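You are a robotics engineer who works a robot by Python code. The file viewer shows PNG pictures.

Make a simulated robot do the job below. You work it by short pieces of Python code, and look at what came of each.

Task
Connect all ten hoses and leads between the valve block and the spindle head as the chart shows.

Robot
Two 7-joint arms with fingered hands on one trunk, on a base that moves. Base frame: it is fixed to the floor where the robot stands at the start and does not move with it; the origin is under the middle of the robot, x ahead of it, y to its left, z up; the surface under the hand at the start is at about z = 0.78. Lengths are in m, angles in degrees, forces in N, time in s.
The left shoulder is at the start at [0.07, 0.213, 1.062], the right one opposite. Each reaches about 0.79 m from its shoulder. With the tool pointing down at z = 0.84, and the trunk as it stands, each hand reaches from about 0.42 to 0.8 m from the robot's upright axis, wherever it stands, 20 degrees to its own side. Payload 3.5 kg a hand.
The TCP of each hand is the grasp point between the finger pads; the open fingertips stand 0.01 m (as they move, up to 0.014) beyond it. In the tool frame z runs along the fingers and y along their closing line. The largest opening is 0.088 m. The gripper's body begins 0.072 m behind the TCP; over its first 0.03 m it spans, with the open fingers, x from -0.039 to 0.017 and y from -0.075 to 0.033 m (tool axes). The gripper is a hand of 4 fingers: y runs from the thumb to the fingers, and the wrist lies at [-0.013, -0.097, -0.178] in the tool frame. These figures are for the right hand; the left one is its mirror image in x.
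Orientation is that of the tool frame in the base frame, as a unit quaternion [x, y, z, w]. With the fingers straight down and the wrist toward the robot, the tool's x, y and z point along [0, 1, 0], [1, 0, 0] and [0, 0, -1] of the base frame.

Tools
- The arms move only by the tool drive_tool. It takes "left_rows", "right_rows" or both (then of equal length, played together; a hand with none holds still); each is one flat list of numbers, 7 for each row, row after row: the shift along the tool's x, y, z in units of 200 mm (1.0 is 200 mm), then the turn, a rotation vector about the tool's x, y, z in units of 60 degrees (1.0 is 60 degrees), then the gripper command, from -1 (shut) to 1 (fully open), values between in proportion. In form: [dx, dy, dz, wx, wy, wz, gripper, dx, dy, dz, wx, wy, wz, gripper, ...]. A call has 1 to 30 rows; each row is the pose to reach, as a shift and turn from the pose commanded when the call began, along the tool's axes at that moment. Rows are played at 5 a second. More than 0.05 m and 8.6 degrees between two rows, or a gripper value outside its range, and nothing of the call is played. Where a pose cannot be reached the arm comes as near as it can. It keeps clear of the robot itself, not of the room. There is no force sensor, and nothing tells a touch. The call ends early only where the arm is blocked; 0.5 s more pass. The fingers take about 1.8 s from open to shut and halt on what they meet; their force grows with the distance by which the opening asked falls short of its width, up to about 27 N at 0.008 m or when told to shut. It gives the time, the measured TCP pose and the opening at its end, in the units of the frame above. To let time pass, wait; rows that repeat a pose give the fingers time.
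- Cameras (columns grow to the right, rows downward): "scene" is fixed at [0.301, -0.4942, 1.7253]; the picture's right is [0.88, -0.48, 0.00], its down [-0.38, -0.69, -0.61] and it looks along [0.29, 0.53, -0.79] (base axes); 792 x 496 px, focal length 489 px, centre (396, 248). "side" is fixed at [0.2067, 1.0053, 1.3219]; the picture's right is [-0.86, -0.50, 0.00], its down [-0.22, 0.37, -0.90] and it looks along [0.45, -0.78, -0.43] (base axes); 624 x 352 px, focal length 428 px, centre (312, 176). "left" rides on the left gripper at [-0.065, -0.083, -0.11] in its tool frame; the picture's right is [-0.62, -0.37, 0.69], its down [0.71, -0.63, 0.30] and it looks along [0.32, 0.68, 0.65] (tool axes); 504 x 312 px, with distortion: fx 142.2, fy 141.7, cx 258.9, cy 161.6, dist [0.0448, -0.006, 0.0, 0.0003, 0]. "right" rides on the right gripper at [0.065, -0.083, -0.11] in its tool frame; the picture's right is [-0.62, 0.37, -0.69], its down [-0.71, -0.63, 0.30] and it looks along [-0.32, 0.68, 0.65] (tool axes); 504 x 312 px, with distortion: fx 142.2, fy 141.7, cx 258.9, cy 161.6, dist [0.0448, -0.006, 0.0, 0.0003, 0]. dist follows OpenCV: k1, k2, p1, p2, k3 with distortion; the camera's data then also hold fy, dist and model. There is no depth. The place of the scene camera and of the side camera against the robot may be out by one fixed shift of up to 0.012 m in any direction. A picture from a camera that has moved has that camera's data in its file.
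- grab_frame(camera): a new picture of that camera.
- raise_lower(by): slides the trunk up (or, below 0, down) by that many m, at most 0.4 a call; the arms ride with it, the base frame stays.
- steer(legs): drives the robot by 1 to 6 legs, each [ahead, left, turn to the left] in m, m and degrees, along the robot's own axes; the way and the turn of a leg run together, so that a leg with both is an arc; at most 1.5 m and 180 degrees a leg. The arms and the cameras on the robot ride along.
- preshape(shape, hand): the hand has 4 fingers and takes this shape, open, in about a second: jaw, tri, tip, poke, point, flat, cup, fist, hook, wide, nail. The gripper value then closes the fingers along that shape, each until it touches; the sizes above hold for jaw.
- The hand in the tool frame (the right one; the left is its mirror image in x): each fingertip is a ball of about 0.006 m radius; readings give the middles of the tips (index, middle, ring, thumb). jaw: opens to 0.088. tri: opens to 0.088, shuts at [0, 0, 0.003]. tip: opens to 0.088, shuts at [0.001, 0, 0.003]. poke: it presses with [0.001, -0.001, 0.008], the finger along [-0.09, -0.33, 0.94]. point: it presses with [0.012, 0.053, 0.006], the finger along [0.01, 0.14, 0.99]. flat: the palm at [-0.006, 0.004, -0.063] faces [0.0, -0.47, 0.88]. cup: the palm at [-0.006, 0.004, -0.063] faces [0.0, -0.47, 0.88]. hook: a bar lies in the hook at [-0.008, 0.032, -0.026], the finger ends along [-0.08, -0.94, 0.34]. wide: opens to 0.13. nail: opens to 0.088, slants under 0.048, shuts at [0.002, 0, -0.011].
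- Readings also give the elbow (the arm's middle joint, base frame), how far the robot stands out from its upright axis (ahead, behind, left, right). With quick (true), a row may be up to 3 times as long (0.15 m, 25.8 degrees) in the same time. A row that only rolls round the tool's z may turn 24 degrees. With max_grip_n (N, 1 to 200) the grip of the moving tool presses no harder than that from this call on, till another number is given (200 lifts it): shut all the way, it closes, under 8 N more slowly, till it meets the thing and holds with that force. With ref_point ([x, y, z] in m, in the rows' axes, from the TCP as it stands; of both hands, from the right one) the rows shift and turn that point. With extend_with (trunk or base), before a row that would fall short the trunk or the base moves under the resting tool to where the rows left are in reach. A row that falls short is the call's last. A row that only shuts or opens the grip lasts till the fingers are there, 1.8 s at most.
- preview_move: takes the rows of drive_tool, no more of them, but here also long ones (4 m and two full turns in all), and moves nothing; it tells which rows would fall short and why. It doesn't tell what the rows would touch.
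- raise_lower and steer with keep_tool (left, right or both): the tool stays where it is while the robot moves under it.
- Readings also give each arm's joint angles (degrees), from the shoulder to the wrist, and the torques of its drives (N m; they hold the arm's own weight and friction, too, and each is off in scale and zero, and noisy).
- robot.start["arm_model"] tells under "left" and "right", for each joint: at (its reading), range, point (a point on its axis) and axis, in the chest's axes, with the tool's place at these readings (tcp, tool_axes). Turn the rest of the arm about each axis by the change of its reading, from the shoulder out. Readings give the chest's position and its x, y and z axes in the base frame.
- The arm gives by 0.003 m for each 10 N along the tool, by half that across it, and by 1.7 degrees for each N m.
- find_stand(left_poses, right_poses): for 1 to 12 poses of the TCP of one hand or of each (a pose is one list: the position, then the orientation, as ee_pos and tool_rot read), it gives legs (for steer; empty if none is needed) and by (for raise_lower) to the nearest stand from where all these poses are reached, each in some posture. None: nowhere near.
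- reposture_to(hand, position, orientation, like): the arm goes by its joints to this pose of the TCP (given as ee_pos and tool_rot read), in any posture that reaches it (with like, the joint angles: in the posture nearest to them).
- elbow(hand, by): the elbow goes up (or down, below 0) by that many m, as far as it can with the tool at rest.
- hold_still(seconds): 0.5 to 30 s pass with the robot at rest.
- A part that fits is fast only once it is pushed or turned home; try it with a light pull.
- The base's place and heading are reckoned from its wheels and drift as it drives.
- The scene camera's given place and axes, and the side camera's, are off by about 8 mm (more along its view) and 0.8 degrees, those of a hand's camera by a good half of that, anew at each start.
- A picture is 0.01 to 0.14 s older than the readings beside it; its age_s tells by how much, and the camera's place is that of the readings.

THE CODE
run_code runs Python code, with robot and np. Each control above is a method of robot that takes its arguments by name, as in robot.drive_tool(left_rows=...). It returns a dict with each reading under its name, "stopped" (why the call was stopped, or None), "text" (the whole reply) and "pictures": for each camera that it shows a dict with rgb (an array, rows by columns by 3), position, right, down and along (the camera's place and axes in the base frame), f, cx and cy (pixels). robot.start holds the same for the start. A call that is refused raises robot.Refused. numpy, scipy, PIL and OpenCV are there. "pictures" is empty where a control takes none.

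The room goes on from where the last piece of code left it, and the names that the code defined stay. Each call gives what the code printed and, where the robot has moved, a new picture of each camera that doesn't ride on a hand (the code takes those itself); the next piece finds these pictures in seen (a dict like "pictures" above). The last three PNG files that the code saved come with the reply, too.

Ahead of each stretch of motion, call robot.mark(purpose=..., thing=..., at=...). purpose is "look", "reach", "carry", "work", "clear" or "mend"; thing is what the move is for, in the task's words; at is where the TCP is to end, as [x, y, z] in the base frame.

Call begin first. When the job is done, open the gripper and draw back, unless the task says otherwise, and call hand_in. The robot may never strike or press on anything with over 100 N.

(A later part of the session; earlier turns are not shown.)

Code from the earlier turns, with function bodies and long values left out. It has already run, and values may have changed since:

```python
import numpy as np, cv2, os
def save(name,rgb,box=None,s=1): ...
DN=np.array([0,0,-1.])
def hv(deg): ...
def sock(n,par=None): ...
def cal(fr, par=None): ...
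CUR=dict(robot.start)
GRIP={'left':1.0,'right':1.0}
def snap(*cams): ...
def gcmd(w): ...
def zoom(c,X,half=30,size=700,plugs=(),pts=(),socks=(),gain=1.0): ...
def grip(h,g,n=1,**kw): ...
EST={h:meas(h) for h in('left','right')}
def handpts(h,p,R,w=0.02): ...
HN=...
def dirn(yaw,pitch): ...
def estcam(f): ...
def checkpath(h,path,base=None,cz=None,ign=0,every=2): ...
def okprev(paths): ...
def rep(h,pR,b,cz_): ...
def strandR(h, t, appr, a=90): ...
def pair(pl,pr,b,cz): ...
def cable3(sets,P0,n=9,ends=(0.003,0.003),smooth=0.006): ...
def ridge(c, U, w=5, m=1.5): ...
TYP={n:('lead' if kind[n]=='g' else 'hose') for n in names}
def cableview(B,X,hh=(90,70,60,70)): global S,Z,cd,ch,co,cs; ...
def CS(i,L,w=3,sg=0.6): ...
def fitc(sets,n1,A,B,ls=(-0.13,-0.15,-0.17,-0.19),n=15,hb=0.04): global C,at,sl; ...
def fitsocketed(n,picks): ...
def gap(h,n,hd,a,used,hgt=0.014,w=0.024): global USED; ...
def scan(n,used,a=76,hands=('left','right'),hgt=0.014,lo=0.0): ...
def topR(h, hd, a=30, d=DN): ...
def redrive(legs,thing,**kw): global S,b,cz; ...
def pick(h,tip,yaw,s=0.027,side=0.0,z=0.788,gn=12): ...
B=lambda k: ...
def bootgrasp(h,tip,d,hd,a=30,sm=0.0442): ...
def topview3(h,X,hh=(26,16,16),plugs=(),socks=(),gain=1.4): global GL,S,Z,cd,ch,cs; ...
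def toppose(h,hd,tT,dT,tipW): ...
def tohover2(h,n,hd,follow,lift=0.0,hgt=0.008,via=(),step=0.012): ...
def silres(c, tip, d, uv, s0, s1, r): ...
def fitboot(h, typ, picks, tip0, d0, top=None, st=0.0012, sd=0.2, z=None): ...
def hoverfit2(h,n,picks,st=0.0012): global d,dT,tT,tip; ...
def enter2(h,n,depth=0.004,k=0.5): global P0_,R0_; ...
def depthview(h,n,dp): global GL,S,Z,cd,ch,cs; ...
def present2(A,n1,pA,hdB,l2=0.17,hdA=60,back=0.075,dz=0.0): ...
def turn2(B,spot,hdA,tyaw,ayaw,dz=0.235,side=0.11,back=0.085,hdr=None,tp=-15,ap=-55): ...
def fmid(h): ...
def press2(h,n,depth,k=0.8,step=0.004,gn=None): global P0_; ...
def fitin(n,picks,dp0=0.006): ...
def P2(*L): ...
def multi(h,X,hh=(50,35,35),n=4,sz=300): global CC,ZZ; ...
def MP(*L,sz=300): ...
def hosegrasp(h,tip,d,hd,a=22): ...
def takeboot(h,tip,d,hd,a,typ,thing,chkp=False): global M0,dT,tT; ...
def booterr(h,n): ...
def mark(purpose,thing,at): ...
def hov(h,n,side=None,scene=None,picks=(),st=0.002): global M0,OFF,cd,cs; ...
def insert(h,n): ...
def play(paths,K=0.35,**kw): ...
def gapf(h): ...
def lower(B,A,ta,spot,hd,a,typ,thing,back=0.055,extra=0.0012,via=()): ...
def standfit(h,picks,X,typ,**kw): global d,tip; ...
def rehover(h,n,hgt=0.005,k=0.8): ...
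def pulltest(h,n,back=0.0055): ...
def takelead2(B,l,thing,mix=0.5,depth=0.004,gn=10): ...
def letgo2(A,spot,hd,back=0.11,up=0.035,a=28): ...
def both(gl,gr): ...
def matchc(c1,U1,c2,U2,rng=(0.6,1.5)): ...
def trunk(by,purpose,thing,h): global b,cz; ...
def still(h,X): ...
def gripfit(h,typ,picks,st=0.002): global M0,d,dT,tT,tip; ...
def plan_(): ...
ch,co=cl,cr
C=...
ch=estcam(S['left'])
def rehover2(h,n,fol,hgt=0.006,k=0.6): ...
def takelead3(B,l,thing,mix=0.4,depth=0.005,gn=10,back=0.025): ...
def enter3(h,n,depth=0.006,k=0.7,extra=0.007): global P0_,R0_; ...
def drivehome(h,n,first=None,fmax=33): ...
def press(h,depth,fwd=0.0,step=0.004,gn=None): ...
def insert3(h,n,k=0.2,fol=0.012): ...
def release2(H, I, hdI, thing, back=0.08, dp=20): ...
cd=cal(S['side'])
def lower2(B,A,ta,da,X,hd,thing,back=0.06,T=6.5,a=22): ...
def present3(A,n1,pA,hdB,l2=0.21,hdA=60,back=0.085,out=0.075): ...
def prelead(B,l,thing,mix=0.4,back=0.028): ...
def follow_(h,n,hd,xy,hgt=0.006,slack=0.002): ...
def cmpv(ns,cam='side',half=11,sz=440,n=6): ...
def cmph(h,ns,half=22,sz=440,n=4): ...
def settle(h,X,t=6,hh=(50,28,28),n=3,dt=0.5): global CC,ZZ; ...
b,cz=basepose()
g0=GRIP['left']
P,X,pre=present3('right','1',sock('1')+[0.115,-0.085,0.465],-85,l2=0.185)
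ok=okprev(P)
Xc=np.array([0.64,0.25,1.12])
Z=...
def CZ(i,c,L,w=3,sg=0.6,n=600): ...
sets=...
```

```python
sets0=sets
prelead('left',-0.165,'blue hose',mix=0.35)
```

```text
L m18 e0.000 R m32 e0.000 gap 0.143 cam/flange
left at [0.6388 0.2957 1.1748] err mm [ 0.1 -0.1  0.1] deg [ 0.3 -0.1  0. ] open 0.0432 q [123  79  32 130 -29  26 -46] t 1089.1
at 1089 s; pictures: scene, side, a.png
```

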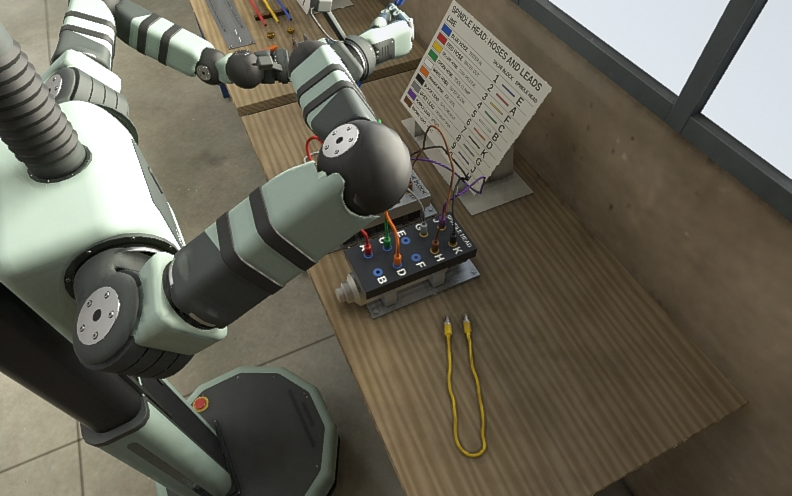

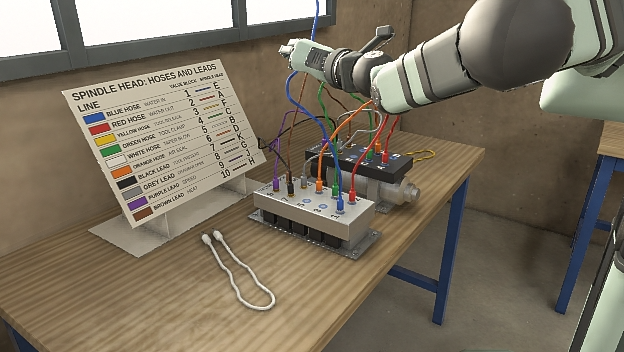

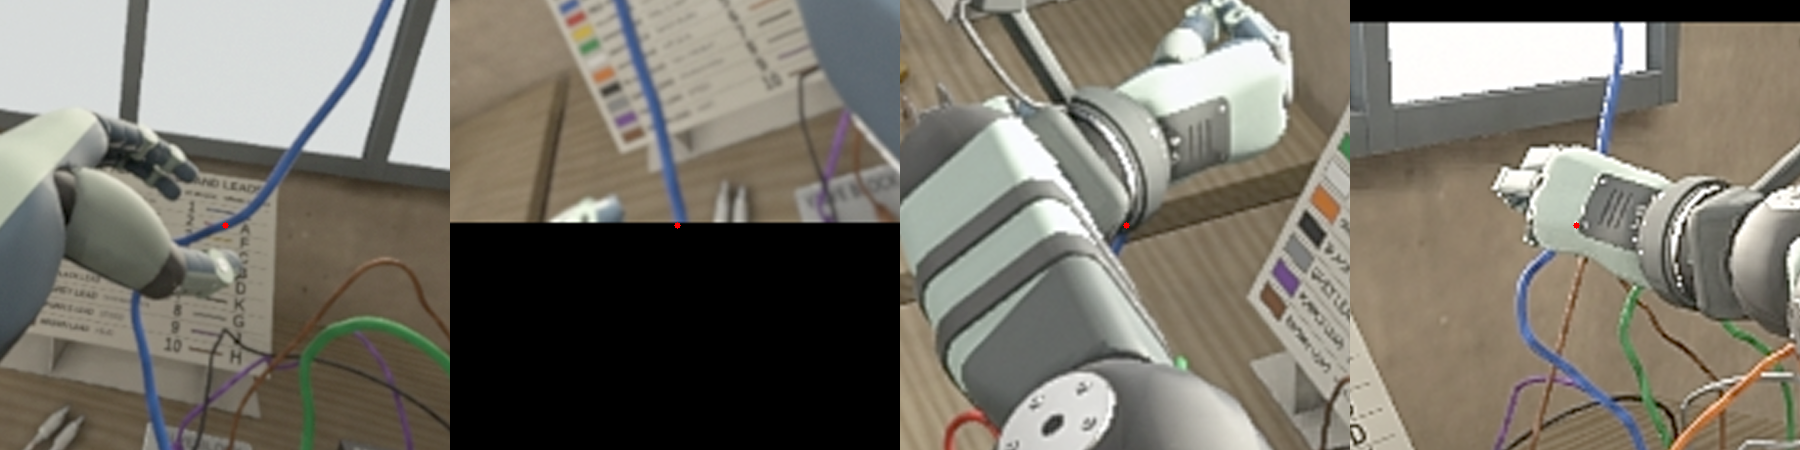

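```python
sets=sets0+[CS(0,[(380,20),(358,66),(325,110),(290,157),(262,196),(240,217),(215,229),(192,239)],w=5),CS(0,[(138,305),(143,345),(152,390),(160,425)],w=4,sg=0.9)]
fitc(sets,'1','right','left',ls=(-0.13,-0.15,-0.165,-0.19),n=15)
```

```text
cable res [ 0.1 -0.3  0.3 -0.   1.4  0.3 -0.8 -0.6 -0.3 -0.7 -0.8 -0.1  0.3  0.   0.1  0.4 -0.2  0.2  0.4 -0.  -0.7  0.7 -0.2  0.5 -0.7 -0.8 -1.5  0.1  0.4  0.3 -0.1  0.2 -0.8
  0.6 -0.4 -0.   0.1  0.3 -0.8 -0.4  0.1  0.3 -0.1  1.1  0.2  1.2 -0.6  0.2  0.2]
length 0.48781523391566844
-0.13 [0.6507 0.2565 1.1941] [-0.03 -0.34  0.94] tool [-34.8   0.   29. ] [-0.97  0.22 -0.09] sd [-0.  -0.8 -1.6]
-0.15 [0.6539 0.2653 1.176 ] [-0.28 -0.53  0.8 ] tool [-14.5  -1.2  30.7] [-0.99 -0.13 -0.05] sd [ 0.2 -0.8 -1.6]
-0.165 [0.6586 0.2737 1.1655] [-0.36 -0.64  0.68] tool [-0.6  1.9 31. ] [-0.96 -0.29  0.01] sd [ 0.1 -0.3 -1. ]
-0.19 [0.6671 0.2913 1.1498] [-0.26 -0.74  0.61] tool [23.   9.9 28.6] [-0.94 -0.28  0.17] sd [-0.2 -0.5 -1.6]
at 1089 s; pictures: a.png
```

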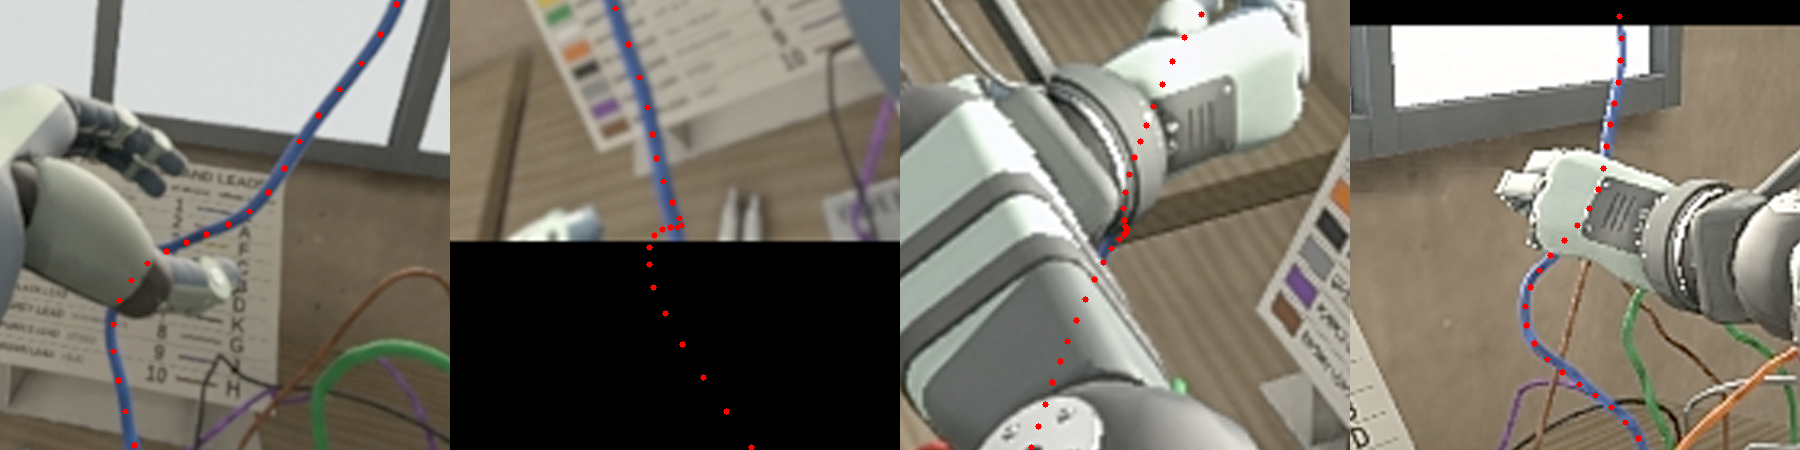

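```python
takelead3('left',-0.163,'blue hose',mix=0.6)
```

```text
L m20 e0.000 R m32 e0.000 gap 0.137 idx2/th
left at [0.6598 0.2722 1.1659] err mm [ 0.5  0.9 -0. ] deg [ 0.  -0.1  0. ] open 0.0273 q [114  68  33 124 -42  27 -51] t 1090.4
left open 0.0001 tips [[-0.0099, 0.0028, 0.0033], [0.0, -0.0047, 0.0038]] t 1091.9
7.6 [[-0.0099, 0.0028, 0.0033], [0.0075, 0.003, 0.0042], [0.0214, -0.006, -0.0467], [0.0, -0.0047, 0.0038]]
at 1092 s; pictures: scene, side, a.png
```

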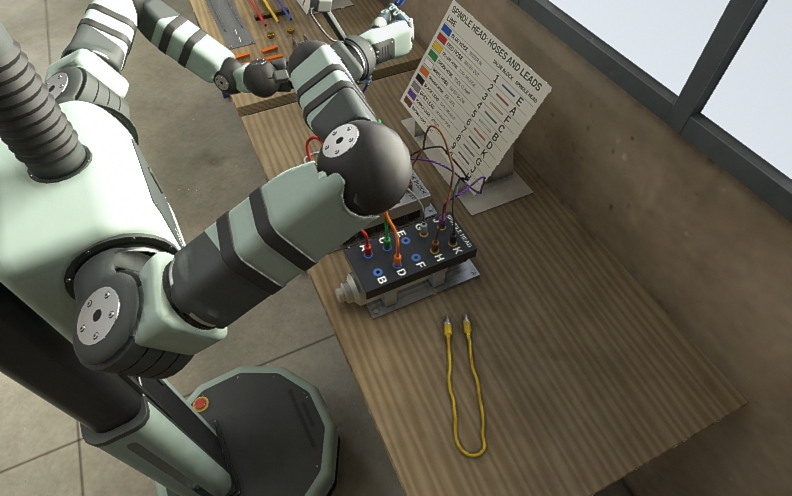

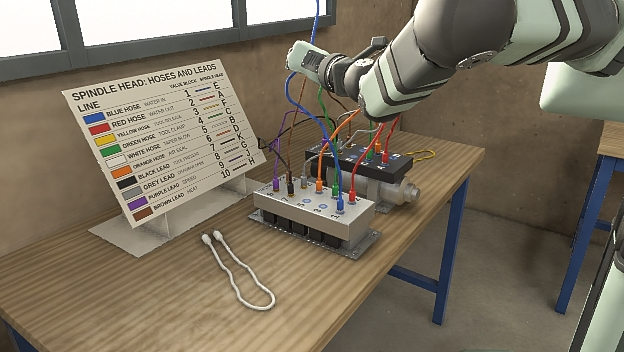

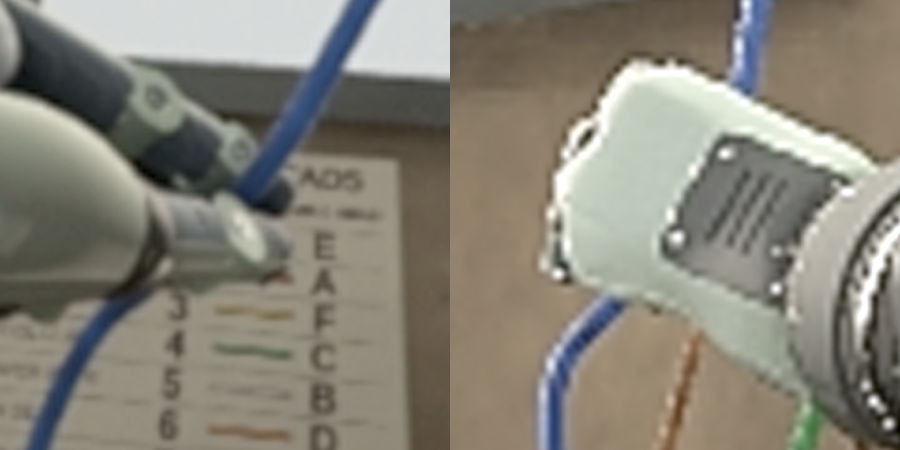

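```python
tyaw=-108; pHw=np.array([0.658,0.145,1.155]); spot=pHw+0.05*hv(tyaw)-[0,0,0.25]; print(spot)
P,pH=turn2('left',spot,95,tyaw,-38,dz=0.25,side=0.125,hdr=72,tp=-20,ap=-50)
bo=sock('1')+[0,0,0.04]; print(pH,np.linalg.norm(pH-bo),max(np.linalg.norm(x[0]-bo) for x in P['left']))
print(checkpath('left',P['left']),checkpath('right',P['right']),okprev(P))
print([ (x[0]+x[1]@np.array([-0.065,-0.083,-0.11])).round(2).tolist() for x in P['left'][::3]])
```

```text
[0.6425 0.0974 0.905 ]
0 [0.659 0.268 1.166] [0.676 0.191 1.321] d 0.174 L m19 e0.000 R m33 e0.000 gap 0.133 idx2/th
3 [0.659 0.242 1.163] [0.67  0.148 1.287] d 0.156 L m17 e0.000 R m29 e0.000 gap 0.111 idx2/th
6 [0.659 0.213 1.161] [0.662 0.106 1.247] d 0.137 L m14 e0.000 R m22 e0.000 gap 0.091 idx2/th
9 [0.658 0.184 1.158] [0.655 0.067 1.202] d 0.125 L m14 e0.000 R m21 e0.000 gap 0.083 idx2/th
12 [0.658 0.156 1.156] [0.647 0.033 1.155] d 0.123 L m14 e0.000 R m23 e0.000 gap 0.090 idx2/th
14 [0.658 0.145 1.155] [0.644 0.021 1.135] d 0.127 L m15 e0.000 R m25 e0.000 gap 0.096 idx1/idx
[0.658 0.145 1.155] 0.30473626601804854 0.30473626601804854
left rows 15 min margin 14 ikerr 0.000 closest 0.176 ('cam', 'A', 14)
right rows 15 min margin 21 ikerr 0.000 closest 0.139 ('ringA', 'H', 14)
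0.17568706474321955 0.13901695619155435 True
[[0.51, 0.28, 1.21], [0.51, 0.24, 1.2], [0.51, 0.2, 1.19], [0.51, 0.16, 1.18], [0.51, 0.13, 1.16]]
at 1092 s; pictures: scene, side
```

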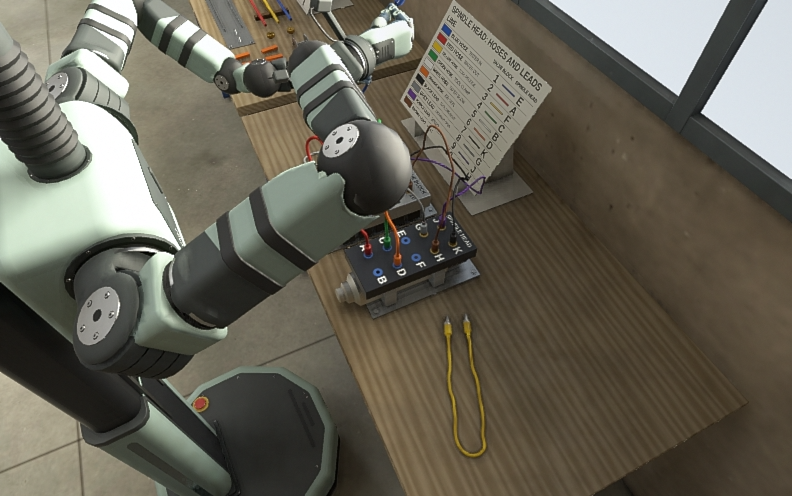

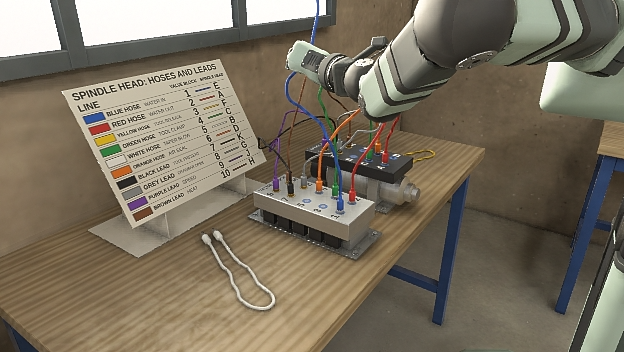

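```python
S=snap(); ch=estcam(S['left']); co=estcam(S['right']); cs=cal(S['scene']); cd=cal(S['side'])
Xc=np.array([0.62,0.15,1.0]); Z=[zoom(ch,Xc,110,900,gain=1.4),zoom(cd,Xc,80,900,gain=1.4)]
save('a.png',np.hstack([z[0] for z in Z]))
save('b.png',np.hstack([zoom(sets0[0][0],Xc,110,900,gain=1.4)[0],zoom(sets0[4][0],Xc,80,900,gain=1.4)[0]]))
```

```text
at 1092 s; pictures: a.png, b.png
```

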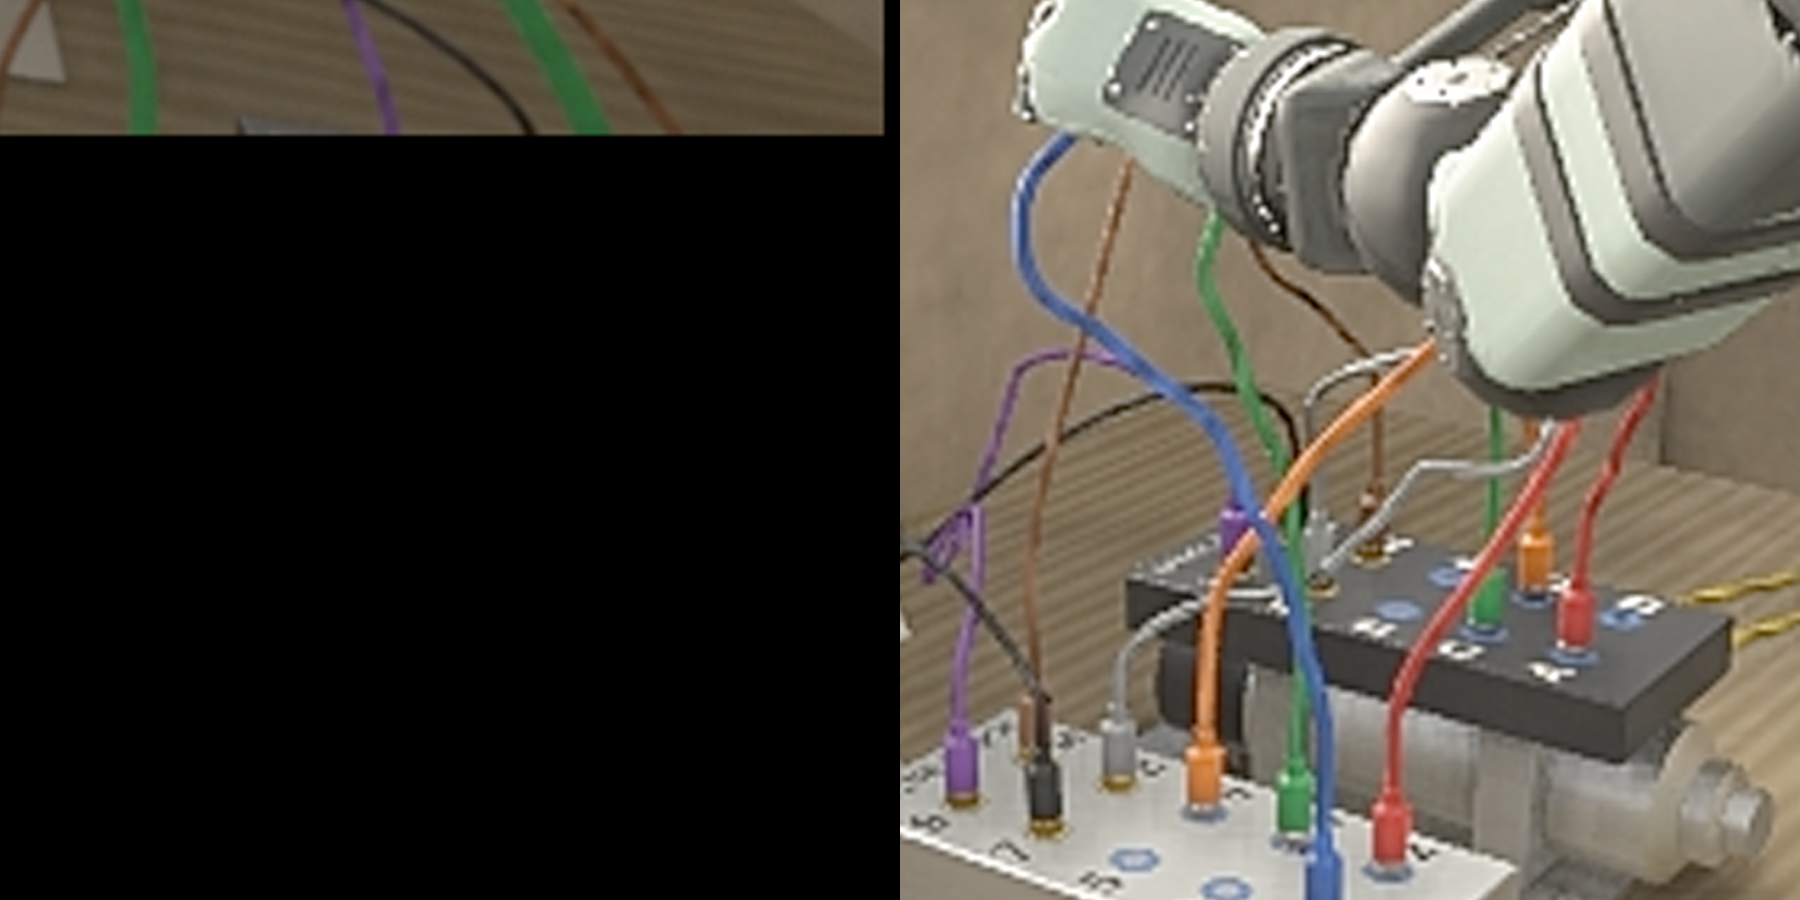

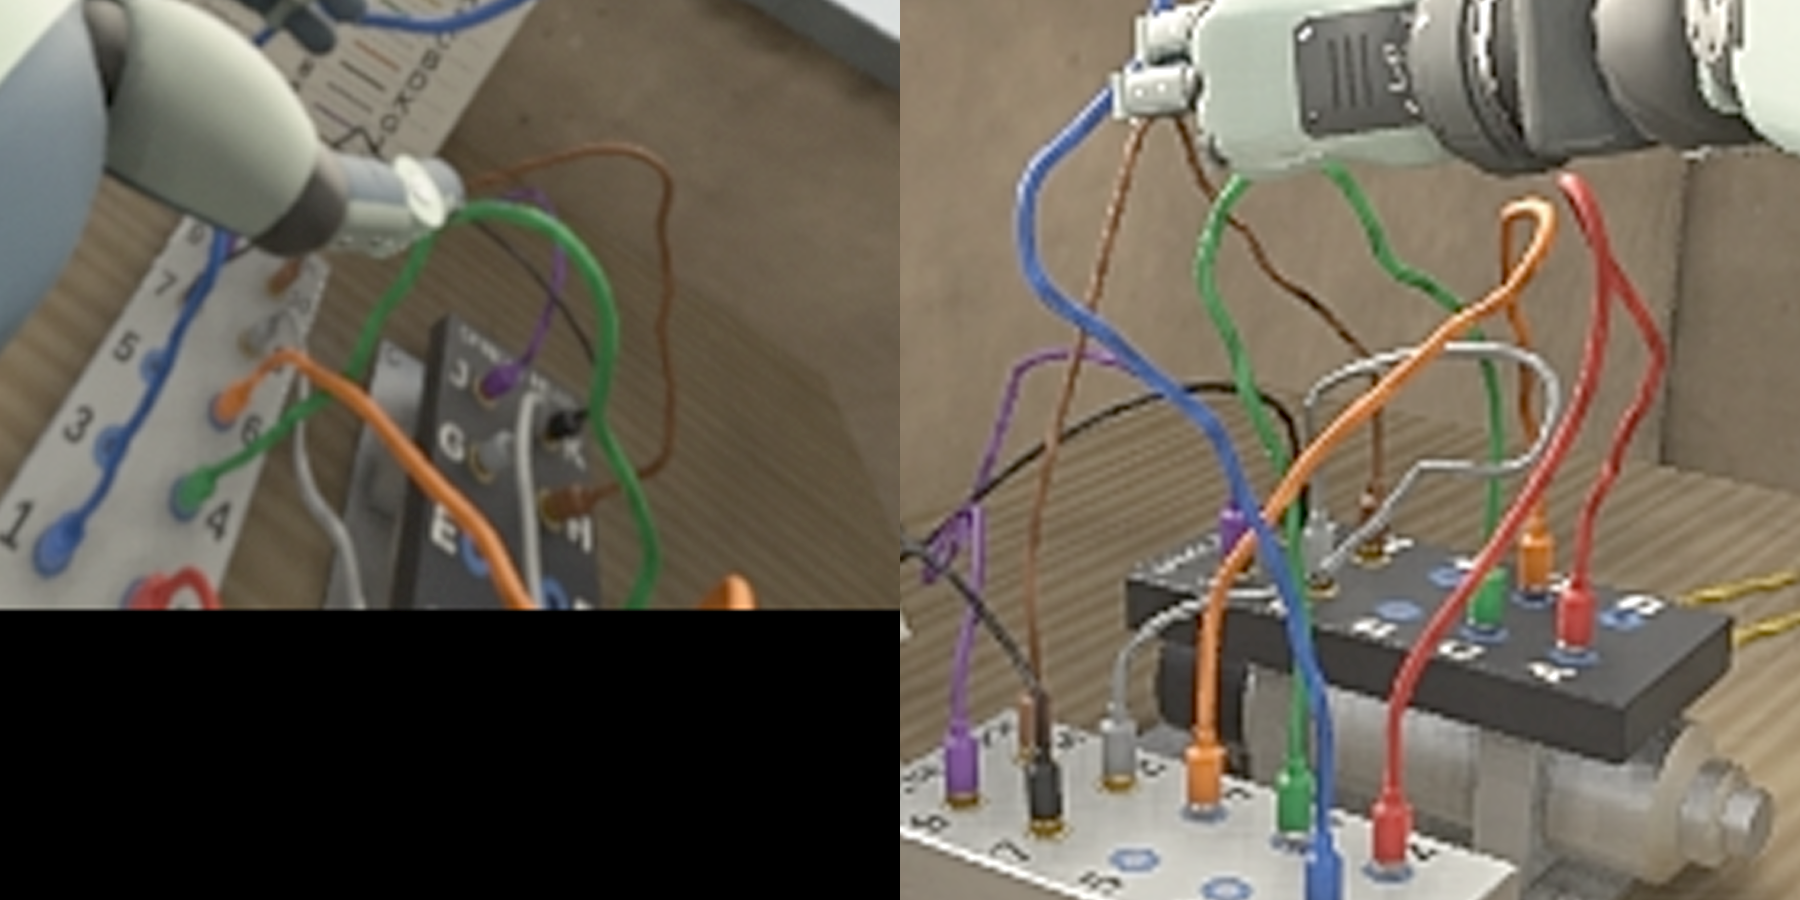

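```python
cL=sets0[0][0]; cS=sets0[4][0]
mL=zoom(cL,Xc,110,900)[1]; mS=zoom(cS,Xc,80,900)[1]; mC=zoom(cs,[0.62,0.12,1.0],90,850)[1]
def ST(L=(),Sd=(),Cn=()):
    o=[]
    if L: o.append((cL,np.array([mL(p) for p in L]),1.0))
    if Sd: o.append((cS,np.array([mS((x-900,y)) for x,y in Sd]),0.8))
    if Cn: o.append((cs,np.array([mC(p) for p in Cn]),0.8))
    return o
def arch(n1,n2,mids,sets,n=15):
    hb=0.04 if TYP[n1]=='hose' else 0.035
    P0=[sock(n1)+[0,0,hb],sock(n1)+[0,0,hb+0.04]]+mids+[sock(n2)+[0,0,hb+0.04],sock(n2)+[0,0,hb]]
    C,sl,_=cable3(sets,P0,n=n,ends=(0.002,0.002),smooth=0.012); print(n1,n2,'len %.3f'%sl[-1]); print(C[::25].round(3).tolist()); return C
HO={}
HO['green']=arch('4','C',[[0.64,0.24,1.06],[0.65,0.2,1.11],[0.61,0.11,1.05]],ST([(215,470),(270,430),(320,405),(355,370),(385,305),(425,245),(480,210),(545,225),(595,280),(607,350),(600,420),(630,475),(652,550),(640,600)],
 [(1297,760),(1300,680),(1297,560),(1285,480),(1250,400),(1225,330),(1207,270),(1220,205),(1245,180),(1335,175),(1370,225),(1395,265),(1440,295),(1485,345),(1497,420),(1495,520)],[(420,560),(418,470),(412,380),(402,300),(392,220),(396,130),(290,400),(296,345),(325,290)]))
HO['orange']=arch('6','D',[[0.59,0.2,1.02],[0.53,0.12,1.11],[0.56,0.06,1.05]],ST([(250,385),(285,357),(340,385),(410,465),(475,525),(520,600),(735,585)],
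 [(1207,730),(1210,640),(1222,575),(1260,525),(1310,455),(1380,390),(1450,330),(1505,290),(1545,230),(1530,207),(1508,225),(1510,300),(1525,345),(1527,410),(1535,510)],[(475,640),(460,580),(428,520),(405,440),(375,365),(345,318),(310,300),(372,370)]))
HO['red']=arch('2','A',[[0.51,0.22,1.04],[0.51,0.2,1.13],[0.51,0.12,1.05]],ST([(165,578),(200,585)],[(1393,790),(1398,710),(1425,640),(1480,570),(1540,480),(1585,385),(1602,290),(1590,215),(1570,180),(1615,275),(1645,320),(1660,355),(1635,420),(1610,475),(1585,540),(1578,590)],[(328,615),(280,560),(225,505),(178,445),(200,420)]))
HO['grey']=arch('8','G',[[0.63,0.18,0.96],[0.56,0.14,1.0],[0.6,0.1,1.02],[0.66,0.08,1.0]],ST([(300,390),(302,470),(340,535),(355,600),(535,600),(525,500),(525,405)],[(1118,705),(1125,655),(1160,615),(1220,595),(1280,592),(1330,560),(1380,520),(1420,467),(1480,468),(1530,460),(1553,400),(1520,355),(1460,345),(1380,362),(1320,385),(1310,430),(1315,510)],[(590,480),(550,415),(490,370),(420,345),(340,337),(280,337),(450,370),(400,355),(340,358),(290,345)]))
HO['brown']=arch('10','H',[[0.75,0.2,1.03],[0.76,0.16,1.11],[0.72,0.06,1.04]],ST([(480,185),(550,160),(620,148),(665,175),(665,260),(665,370),(668,450),(630,480)],[(1035,690),(1035,560),(1055,440),(1090,310),(1125,180),(1145,125),(1180,125),(1210,190),(1260,260),(1320,310),(1375,370),(1378,440),(1375,490)],[(680,560),(710,480),(730,380),(735,300),(715,220),(680,140),(640,103),(610,140),(595,210),(555,270),(537,340)]))
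def hosedist(h,p,R,w=0.02,skip=()):
    X,r=handpts(h,p,R,w); out=[]
    for k,Cc in HO.items():
        if k in skip: continue
        D=np.linalg.norm(X[:,None]-Cc[None,::3],axis=2)-r[:,None]-0.003; i,j=np.unravel_index(D.argmin(),D.shape); out.append((round(float(D[i,j]),3),k,HN[i]))
    return sorted(out)
import PIL.ImageDraw
def plan2d(extra=(),hands=()):
    im=np.full((700,1400,3),255,np.uint8); col={'green':(0,150,0),'orange':(255,140,0),'red':(220,0,0),'grey':(130,130,130),'brown':(120,60,20),'blue':(0,60,220),'yellow':(200,190,0),'white':(0,200,200)}
    T1=lambda P:np.c_[350-(P[:,1]-0.13)*1300,350-(P[:,0]-0.6)*1300]; T2=lambda P:np.c_[1050-(P[:,1]-0.13)*1300,650-(P[:,2]-0.84)*1300]
    for T in (T1,T2):
        for k,Cc in HO.items(): cv2.polylines(im,[T(Cc).astype(np.int32)],False,col[k],3,cv2.LINE_AA)
        for n in TYP: u=T(sock(n)[None])[0].astype(int); cv2.circle(im,tuple(map(int,u)),6,(0,0,0),1); (T is T1) and cv2.putText(im,n,(int(u[0])+6,int(u[1])+14),0,0.45,(0,0,0))
        for e in extra: cv2.polylines(im,[T(np.array(e)).astype(np.int32)],False,(0,60,220),2,cv2.LINE_AA)
        for h,p,R in hands:
            X,r=handpts(h,p,R)
            for u,rr in zip(T(X),r): cv2.circle(im,(int(u[0]),int(u[1])),int(rr*1300),(200,0,200) if h=='left' else (0,130,160),1,cv2.LINE_AA)
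    save('a.png',im)
plan2d([[sock('1')+[0,0,0.04],pH]],[('left',*P['left'][-1][:2]),('right',*bootgrasp('right',sock('E'),DN,95,22,0.0492))])
```

```text
cable res [ 0.7  0.6 -0.4 -0.4  0.1  0.  -0.   0.3  0.4 -0.2 -0.5  0.8  0.4 -0.3 -0.3 -0.7 -0.1  0.4  0.1 -0.4  0.4  0.1 -0.6  0.1  0.3 -0.4 -0.7  0.5  0.2  0.   0.   0.2 -0.4
 -0.2  0.1 -0.2 -0.2  0.1  0.1]
4 C len 0.498
[[0.602, 0.23, 0.901], [0.605, 0.227, 0.943], [0.611, 0.217, 0.984], [0.627, 0.211, 1.022], [0.645, 0.214, 1.059], [0.657, 0.208, 1.097], [0.645, 0.182, 1.122], [0.625, 0.152, 1.107], [0.615, 0.13, 1.076], [0.603, 0.097, 1.053], [0.593, 0.076, 1.019], [0.589, 0.069, 0.977]]
cable res [ 0.3  0.4  0.2 -0.7  1.1 -1.1  0.5 -0.3 -0.6  1.  -1.2  0.6  0.   0.3  1.3  0.5  0.1 -0.1 -0.9 -0.8  0.3 -0.3  0.1  0.3 -0.7  0.1  0.1 -0.3 -0.3 -0.2]
6 D len 0.495
[[0.646, 0.226, 0.901], [0.644, 0.226, 0.947], [0.628, 0.222, 0.99], [0.603, 0.212, 1.025], [0.579, 0.196, 1.056], [0.554, 0.17, 1.076], [0.562, 0.136, 1.091], [0.578, 0.101, 1.096], [0.578, 0.067, 1.081], [0.583, 0.056, 1.044], [0.589, 0.044, 1.008], [0.593, 0.029, 0.972]]
cable res [ 1.   0.  -0.2 -0.8  0.4 -0.2  0.1 -0.3 -2.4  0.1  0.4  1.7  0.6 -0.3  0.3  1.   0.3  0.   0.9  0.5  0.1 -0.5 -0.6]
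2 A len 0.502
[[0.559, 0.234, 0.901], [0.555, 0.232, 0.945], [0.536, 0.224, 0.984], [0.515, 0.219, 1.022], [0.502, 0.211, 1.063], [0.507, 0.202, 1.102], [0.525, 0.178, 1.128], [0.525, 0.148, 1.103], [0.515, 0.129, 1.071], [0.509, 0.106, 1.042], [0.526, 0.084, 1.01], [0.542, 0.07, 0.976]]
cable res [-0.3  0.1  0.1 -0.1 -0.1  0.6 -1.1 -0.2  0.5  0.1  0.5 -0.2 -0.1 -0.9  1.5 -0.8 -0.4 -0.4 -0.2 -0.2 -0.1  0.5  1.7  0.5  0.6  0.8  0.6  0.1  0.6 -0.8  0.2 -0.9  0.4
  0.4]
8 G len 0.512
[[0.69, 0.223, 0.896], [0.68, 0.219, 0.932], [0.65, 0.212, 0.951], [0.615, 0.215, 0.964], [0.587, 0.214, 0.99], [0.563, 0.204, 1.019], [0.53, 0.183, 1.024], [0.543, 0.155, 1.051], [0.586, 0.146, 1.048], [0.626, 0.128, 1.032], [0.66, 0.102, 1.013], [0.679, 0.083, 0.974]]
cable res [-0.7 -2.   2.1  0.6 -0.2 -1.1  0.6 -1.  -0.1  0.1  0.1 -0.2 -0.8 -0.6  1.1 -1.1  0.7 -0.6  1.8 -0.1  0.3 -0.1  0.5  0.1  0.1 -0.5 -0.4  1.2  0.3 -0.2  0.1 -0. ]
10 H len 0.517
[[0.734, 0.22, 0.896], [0.737, 0.215, 0.935], [0.738, 0.204, 0.974], [0.739, 0.184, 1.009], [0.735, 0.171, 1.045], [0.751, 0.171, 1.082], [0.743, 0.137, 1.09], [0.745, 0.106, 1.114], [0.733, 0.072, 1.087], [0.727, 0.049, 1.048], [0.7, 0.021, 1.018], [0.679, 0.01, 0.978]]
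at 1092 s; pictures: a.png
```

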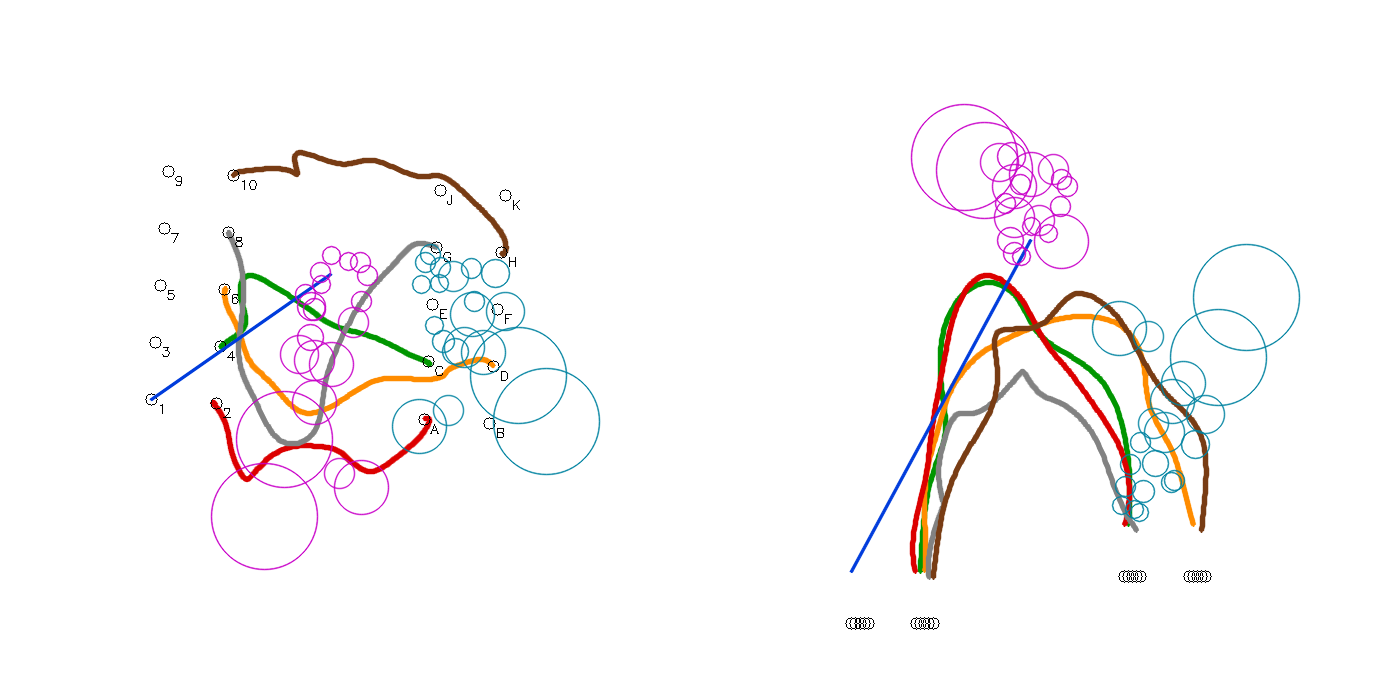

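```python
for a in (22,12):
  for hd in (75,85,95,105,115,125,140,160,180):
    pR=bootgrasp('right',sock('E')-[0,0,0.017],DN,hd,a,0.0492); pR2=bootgrasp('right',sock('E')+[0,0,0.02],DN,hd,a,0.0492)
    print(a,hd,rep('right',pR,b,cz),hosedist('right',*pR,w=0.012)[:3],hosedist('right',*pR2,w=0.02)[:2])
for tp,ap,ay in ((-20,-50,-38),(-10,-50,-38),(-10,-62,-38),(-20,-62,-38),(0,-62,-38)):
    RH=strandR('left',dirn(tyaw,tp),dirn(ay,ap))
    for dz in (0,-0.04):
        p=pHw+[0,0,dz]; print(tp,ap,dz,hosedist('left',p,RH,0.005)[:3],pair((p,RH),bootgrasp('right',sock('E')+[0,0,0.025+dz],DN,105,22,0.0492),b,cz)[0])
```

```text
22 75 m31 -0.005 th2/C [(-0.009, 'orange', 'palm2'), (-0.003, 'green', 'th2'), (0.009, 'grey', 'idx1')] [(-0.009, 'orange', 'th3'), (-0.002, 'green', 'th2')]
22 85 m33 -0.006 idx2/G [(-0.005, 'orange', 'th3'), (0.003, 'green', 'th2'), (0.007, 'grey', 'idx1')] [(-0.006, 'orange', 'th3'), (0.004, 'green', 'th2')]
22 95 m35 -0.005 idx2/G [(-0.007, 'orange', 'th3'), (0.005, 'grey', 'idx2'), (0.008, 'brown', 'knR')] [(-0.001, 'orange', 'th2'), (0.007, 'grey', 'idx1')]
22 105 m35 0.000 idx2/G [(-0.004, 'orange', 'th3'), (0.001, 'grey', 'idx2'), (0.004, 'brown', 'knR')] [(-0.0, 'orange', 'th2'), (0.003, 'grey', 'idx1')]
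22 115 m35 0.005 ringA/G [(0.001, 'grey', 'idx2'), (0.001, 'orange', 'th3'), (0.006, 'brown', 'knR')] [(0.002, 'grey', 'idx2'), (0.004, 'orange', 'th2')]
22 125 m34 -0.002 ringA/G [(0.004, 'grey', 'idx2'), (0.008, 'orange', 'th3'), (0.011, 'brown', 'palm3')] [(-0.003, 'grey', 'idx2'), (0.01, 'orange', 'th2')]
22 140 m32 -0.008 ringA/G [(0.0, 'grey', 'ringA'), (0.003, 'brown', 'palm3'), (0.017, 'orange', 'th2')] [(-0.006, 'grey', 'idx2'), (0.017, 'brown', 'knR')]
22 160 m28 0.003 ringB/G [(-0.001, 'grey', 'ringA'), (0.007, 'brown', 'palm3'), (0.03, 'orange', 'th2')] [(-0.002, 'grey', 'ringA'), (0.013, 'brown', 'palm3')]
22 180 m23 -0.000 ringB/G [(-0.007, 'brown', 'flange'), (-0.006, 'grey', 'knR'), (0.029, 'green', 'idx')] [(-0.004, 'grey', 'ringA'), (0.016, 'brown', 'palm3')]
12 75 m25 -0.008 th2/C [(-0.02, 'orange', 'flange'), (-0.009, 'green', 'th3'), (-0.001, 'grey', 'cam')] [(-0.012, 'orange', 'cam'), (-0.006, 'green', 'th2')]
12 85 m29 -0.006 idx2/G [(-0.013, 'orange', 'flange'), (-0.004, 'green', 'th3'), (0.005, 'grey', 'idx2')] [(-0.004, 'orange', 'th3'), (-0.001, 'green', 'th2')]
12 95 m31 -0.000 idx2/G [(-0.005, 'orange', 'palm2'), (0.001, 'grey', 'idx2'), (0.002, 'green', 'th3')] [(-0.004, 'orange', 'th3'), (0.004, 'grey', 'idx1')]
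12 105 m33 0.006 idx2/G [(-0.003, 'orange', 'th3'), (0.001, 'grey', 'idx2'), (0.008, 'green', 'th3')] [(0.0, 'orange', 'th3'), (0.002, 'grey', 'idx2')]
12 115 m33 0.003 ringA/G [(-0.002, 'orange', 'th3'), (0.004, 'grey', 'idx2'), (0.015, 'green', 'th3')] [(-0.004, 'grey', 'idx2'), (0.002, 'orange', 'th2')]
12 125 m33 -0.003 ringA/G [(0.002, 'orange', 'th3'), (0.008, 'grey', 'idx3'), (0.02, 'green', 'th1')] [(-0.007, 'grey', 'idx2'), (0.006, 'orange', 'th2')]
12 140 m32 -0.004 ringA/G [(0.002, 'grey', 'ringA'), (0.01, 'orange', 'th3'), (0.018, 'brown', 'palm3')] [(-0.002, 'grey', 'idx2'), (0.014, 'orange', 'th2')]
12 160 m29 0.006 ringB/G [(0.002, 'grey', 'ringA'), (0.018, 'brown', 'palm3'), (0.023, 'orange', 'th3')] [(-0.001, 'grey', 'ringA'), (0.024, 'orange', 'th1')]
12 180 m24 0.004 ringB/G [(-0.012, 'grey', 'knR'), (0.008, 'brown', 'flange'), (0.029, 'green', 'idx')] [(-0.002, 'grey', 'ringA'), (0.028, 'green', 'knI')]
-20 -50 0 [(0.018, 'green', 'th1'), (0.037, 'red', 'cam'), (0.069, 'orange', 'th3')] L m15 e0.000 R m36 e0.000 gap 0.045 cam/cam
-20 -50 -0.04 [(-0.004, 'green', 'th1'), (0.001, 'red', 'flange'), (0.036, 'orange', 'th3')] L m17 e0.000 R m35 e0.000 gap 0.045 cam/cam
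-10 -50 0 [(0.02, 'green', 'th1'), (0.049, 'red', 'flange'), (0.072, 'orange', 'th2')] L m16 e0.000 R m36 e0.000 gap 0.056 cam/cam
-10 -50 -0.04 [(-0.005, 'green', 'th1'), (0.01, 'red', 'flange'), (0.042, 'orange', 'th3')] L m17 e0.000 R m35 e0.000 gap 0.056 cam/cam
-10 -62 0 [(0.025, 'green', 'th1'), (0.076, 'red', 'cam'), (0.079, 'orange', 'th1')] L m21 e0.000 R m36 e0.000 gap 0.070 cam/cam
-10 -62 -0.04 [(-0.006, 'green', 'th1'), (0.038, 'red', 'flange'), (0.052, 'orange', 'th2')] L m21 e0.000 R m35 e0.000 gap 0.070 cam/cam
-20 -62 0 [(0.024, 'green', 'th1'), (0.065, 'red', 'cam'), (0.077, 'orange', 'th2')] L m21 e0.000 R m36 e0.000 gap 0.055 cam/cam
-20 -62 -0.04 [(-0.006, 'green', 'th1'), (0.031, 'red', 'flange'), (0.046, 'orange', 'th3')] L m21 e0.000 R m35 e0.000 gap 0.055 cam/cam
0 -62 0 [(0.026, 'green', 'th1'), (0.079, 'orange', 'th1'), (0.08, 'red', 'flange')] L m22 e0.000 R m36 e0.000 gap 0.086 cam/cam
0 -62 -0.04 [(-0.005, 'green', 'th1'), (0.042, 'red', 'flange'), (0.055, 'orange', 'th2')] L m22 e0.000 R m35 e0.000 gap 0.086 cam/cam
at 1092 s; pictures: none, as the robot has not moved
```

```python
P,pH=turn2('left',spot,95,tyaw,-38,dz=0.25,side=0.125,hdr=72,tp=-15,ap=-62)
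print([hosedist('left',*x[:2],0.005)[0] for x in P['left'][::2]]); print([hosedist('right',*x[:2],0.005)[0] for x in P['right'][::2]])
if checkpath('left',P['left'])>0.005 and checkpath('right',P['right'])>0.005 and okprev(P):
    mark('carry','blue hose',pH); play(P)
    S=snap(); X=np.array([0.64,0.1,1.08]); save('a.png',np.hstack([zoom(cal(S['side']),X,90,600,gain=1.3)[0],zoom(cal(S['scene']),X,100,600,gain=1.3)[0],zoom(estcam(S['left']),X,130,600,gain=1.3)[0]]))
```

```text
0 [0.659 0.268 1.166] [0.676 0.191 1.321] d 0.174 L m19 e0.000 R m33 e0.000 gap 0.133 idx2/th
3 [0.659 0.242 1.163] [0.67  0.148 1.287] d 0.156 L m17 e0.000 R m29 e0.000 gap 0.112 idx2/th
6 [0.659 0.213 1.161] [0.662 0.106 1.247] d 0.137 L m15 e0.000 R m22 e0.000 gap 0.093 idx2/th
9 [0.658 0.184 1.158] [0.655 0.067 1.202] d 0.125 L m16 e0.000 R m21 e0.000 gap 0.086 idx2/th
12 [0.658 0.156 1.156] [0.647 0.033 1.155] d 0.123 L m19 e0.000 R m23 e0.000 gap 0.093 idx1/th
14 [0.658 0.145 1.155] [0.644 0.021 1.135] d 0.127 L m21 e0.000 R m25 e0.000 gap 0.097 idx1/idx
[(0.07, 'green', 'th'), (0.058, 'green', 'th'), (0.043, 'green', 'th'), (0.031, 'green', 'th'), (0.022, 'green', 'th'), (0.02, 'green', 'th'), (0.022, 'green', 'th1'), (0.025, 'green', 'th1')]
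[(0.159, 'red', 'flange'), (0.149, 'red', 'flange'), (0.136, 'green', 'ringB'), (0.119, 'orange', 'flange'), (0.108, 'orange', 'flange'), (0.096, 'orange', 'th2'), (0.079, 'orange', 'th1'), (0.072, 'orange', 'th1')]
left rows 15 min margin 15 ikerr 0.000 closest 0.191 ('idx', 'G', 14)
right rows 15 min margin 21 ikerr 0.000 closest 0.139 ('ringA', 'H', 14)
left at [0.6575 0.1442 1.1544] err mm [-0.5 -0.8 -0.6] deg [-0.4 -0.1  0.4] open 0.0001 q [138  18  46 124  41  41 -21] t 1095.8
right at [0.6445 0.0193 1.1351] err mm [ 0.6 -1.5  0.1] deg [-0.1 -0.1 -0.1] open 0.0 q [112  27  14 118 -70  37  -7] t 1095.8
at 1097 s; pictures: scene, side, a.png
```

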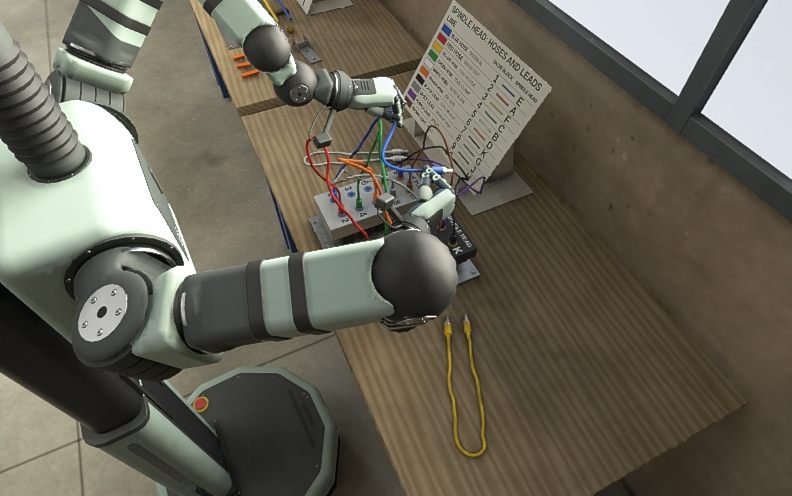

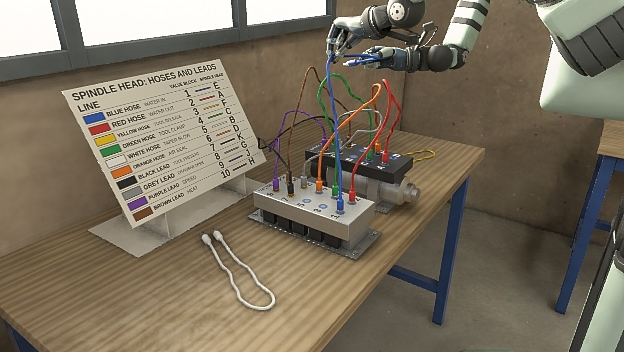

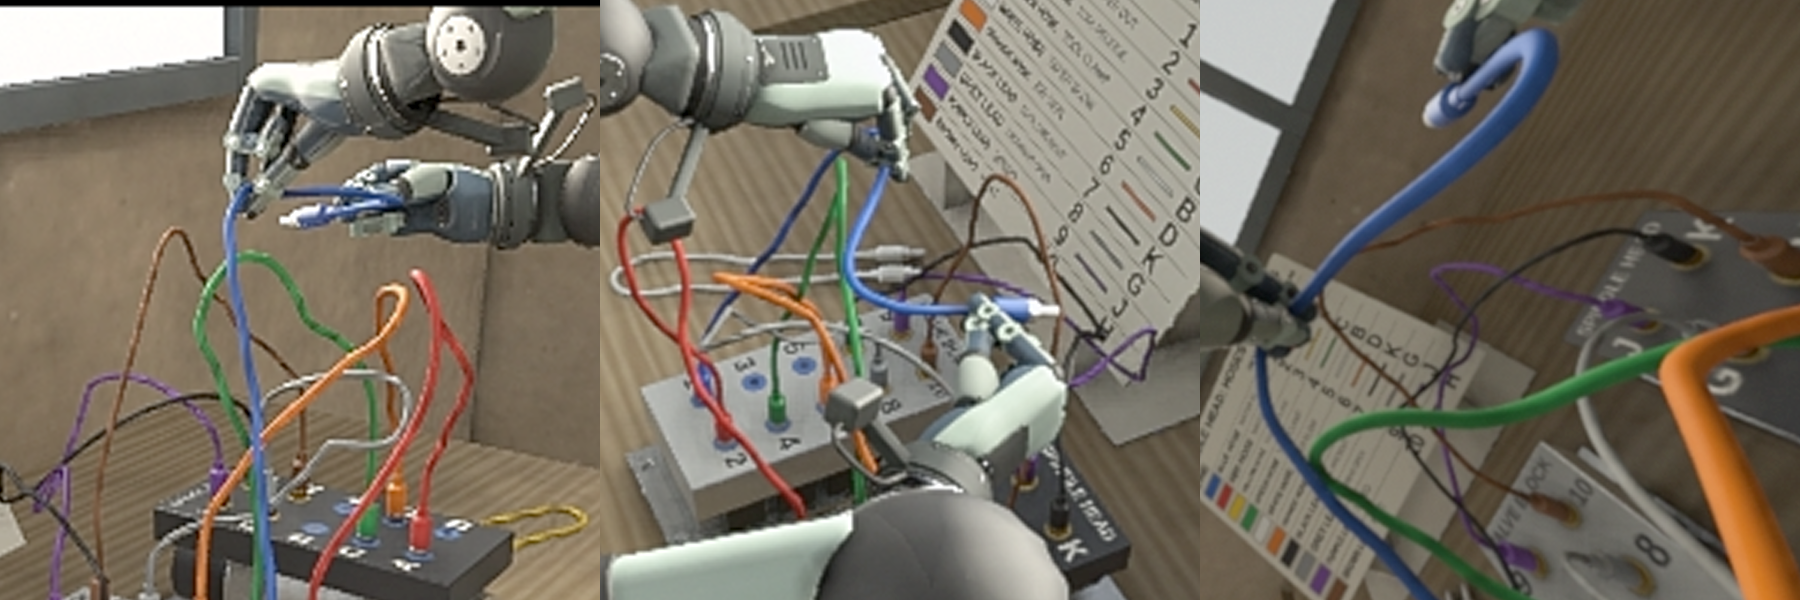

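```python
X=EST['right'][0]; print(CUR['right_fingertips'])
save('a.png',np.hstack([zoom(estcam(S['right']),X,70,600,gain=1.3)[0],zoom(cal(S['scene']),X,30,600,gain=1.3)[0],zoom(cal(S['side']),X,25,600,gain=1.3)[0]]))
```

```text
[[0.006, -0.0006, 0.0034], [-0.009, -0.0045, 0.0018], [-0.0207, -0.0031, -0.0551], [0.0005, 0.0018, 0.0015]]
at 1097 s; pictures: a.png
```

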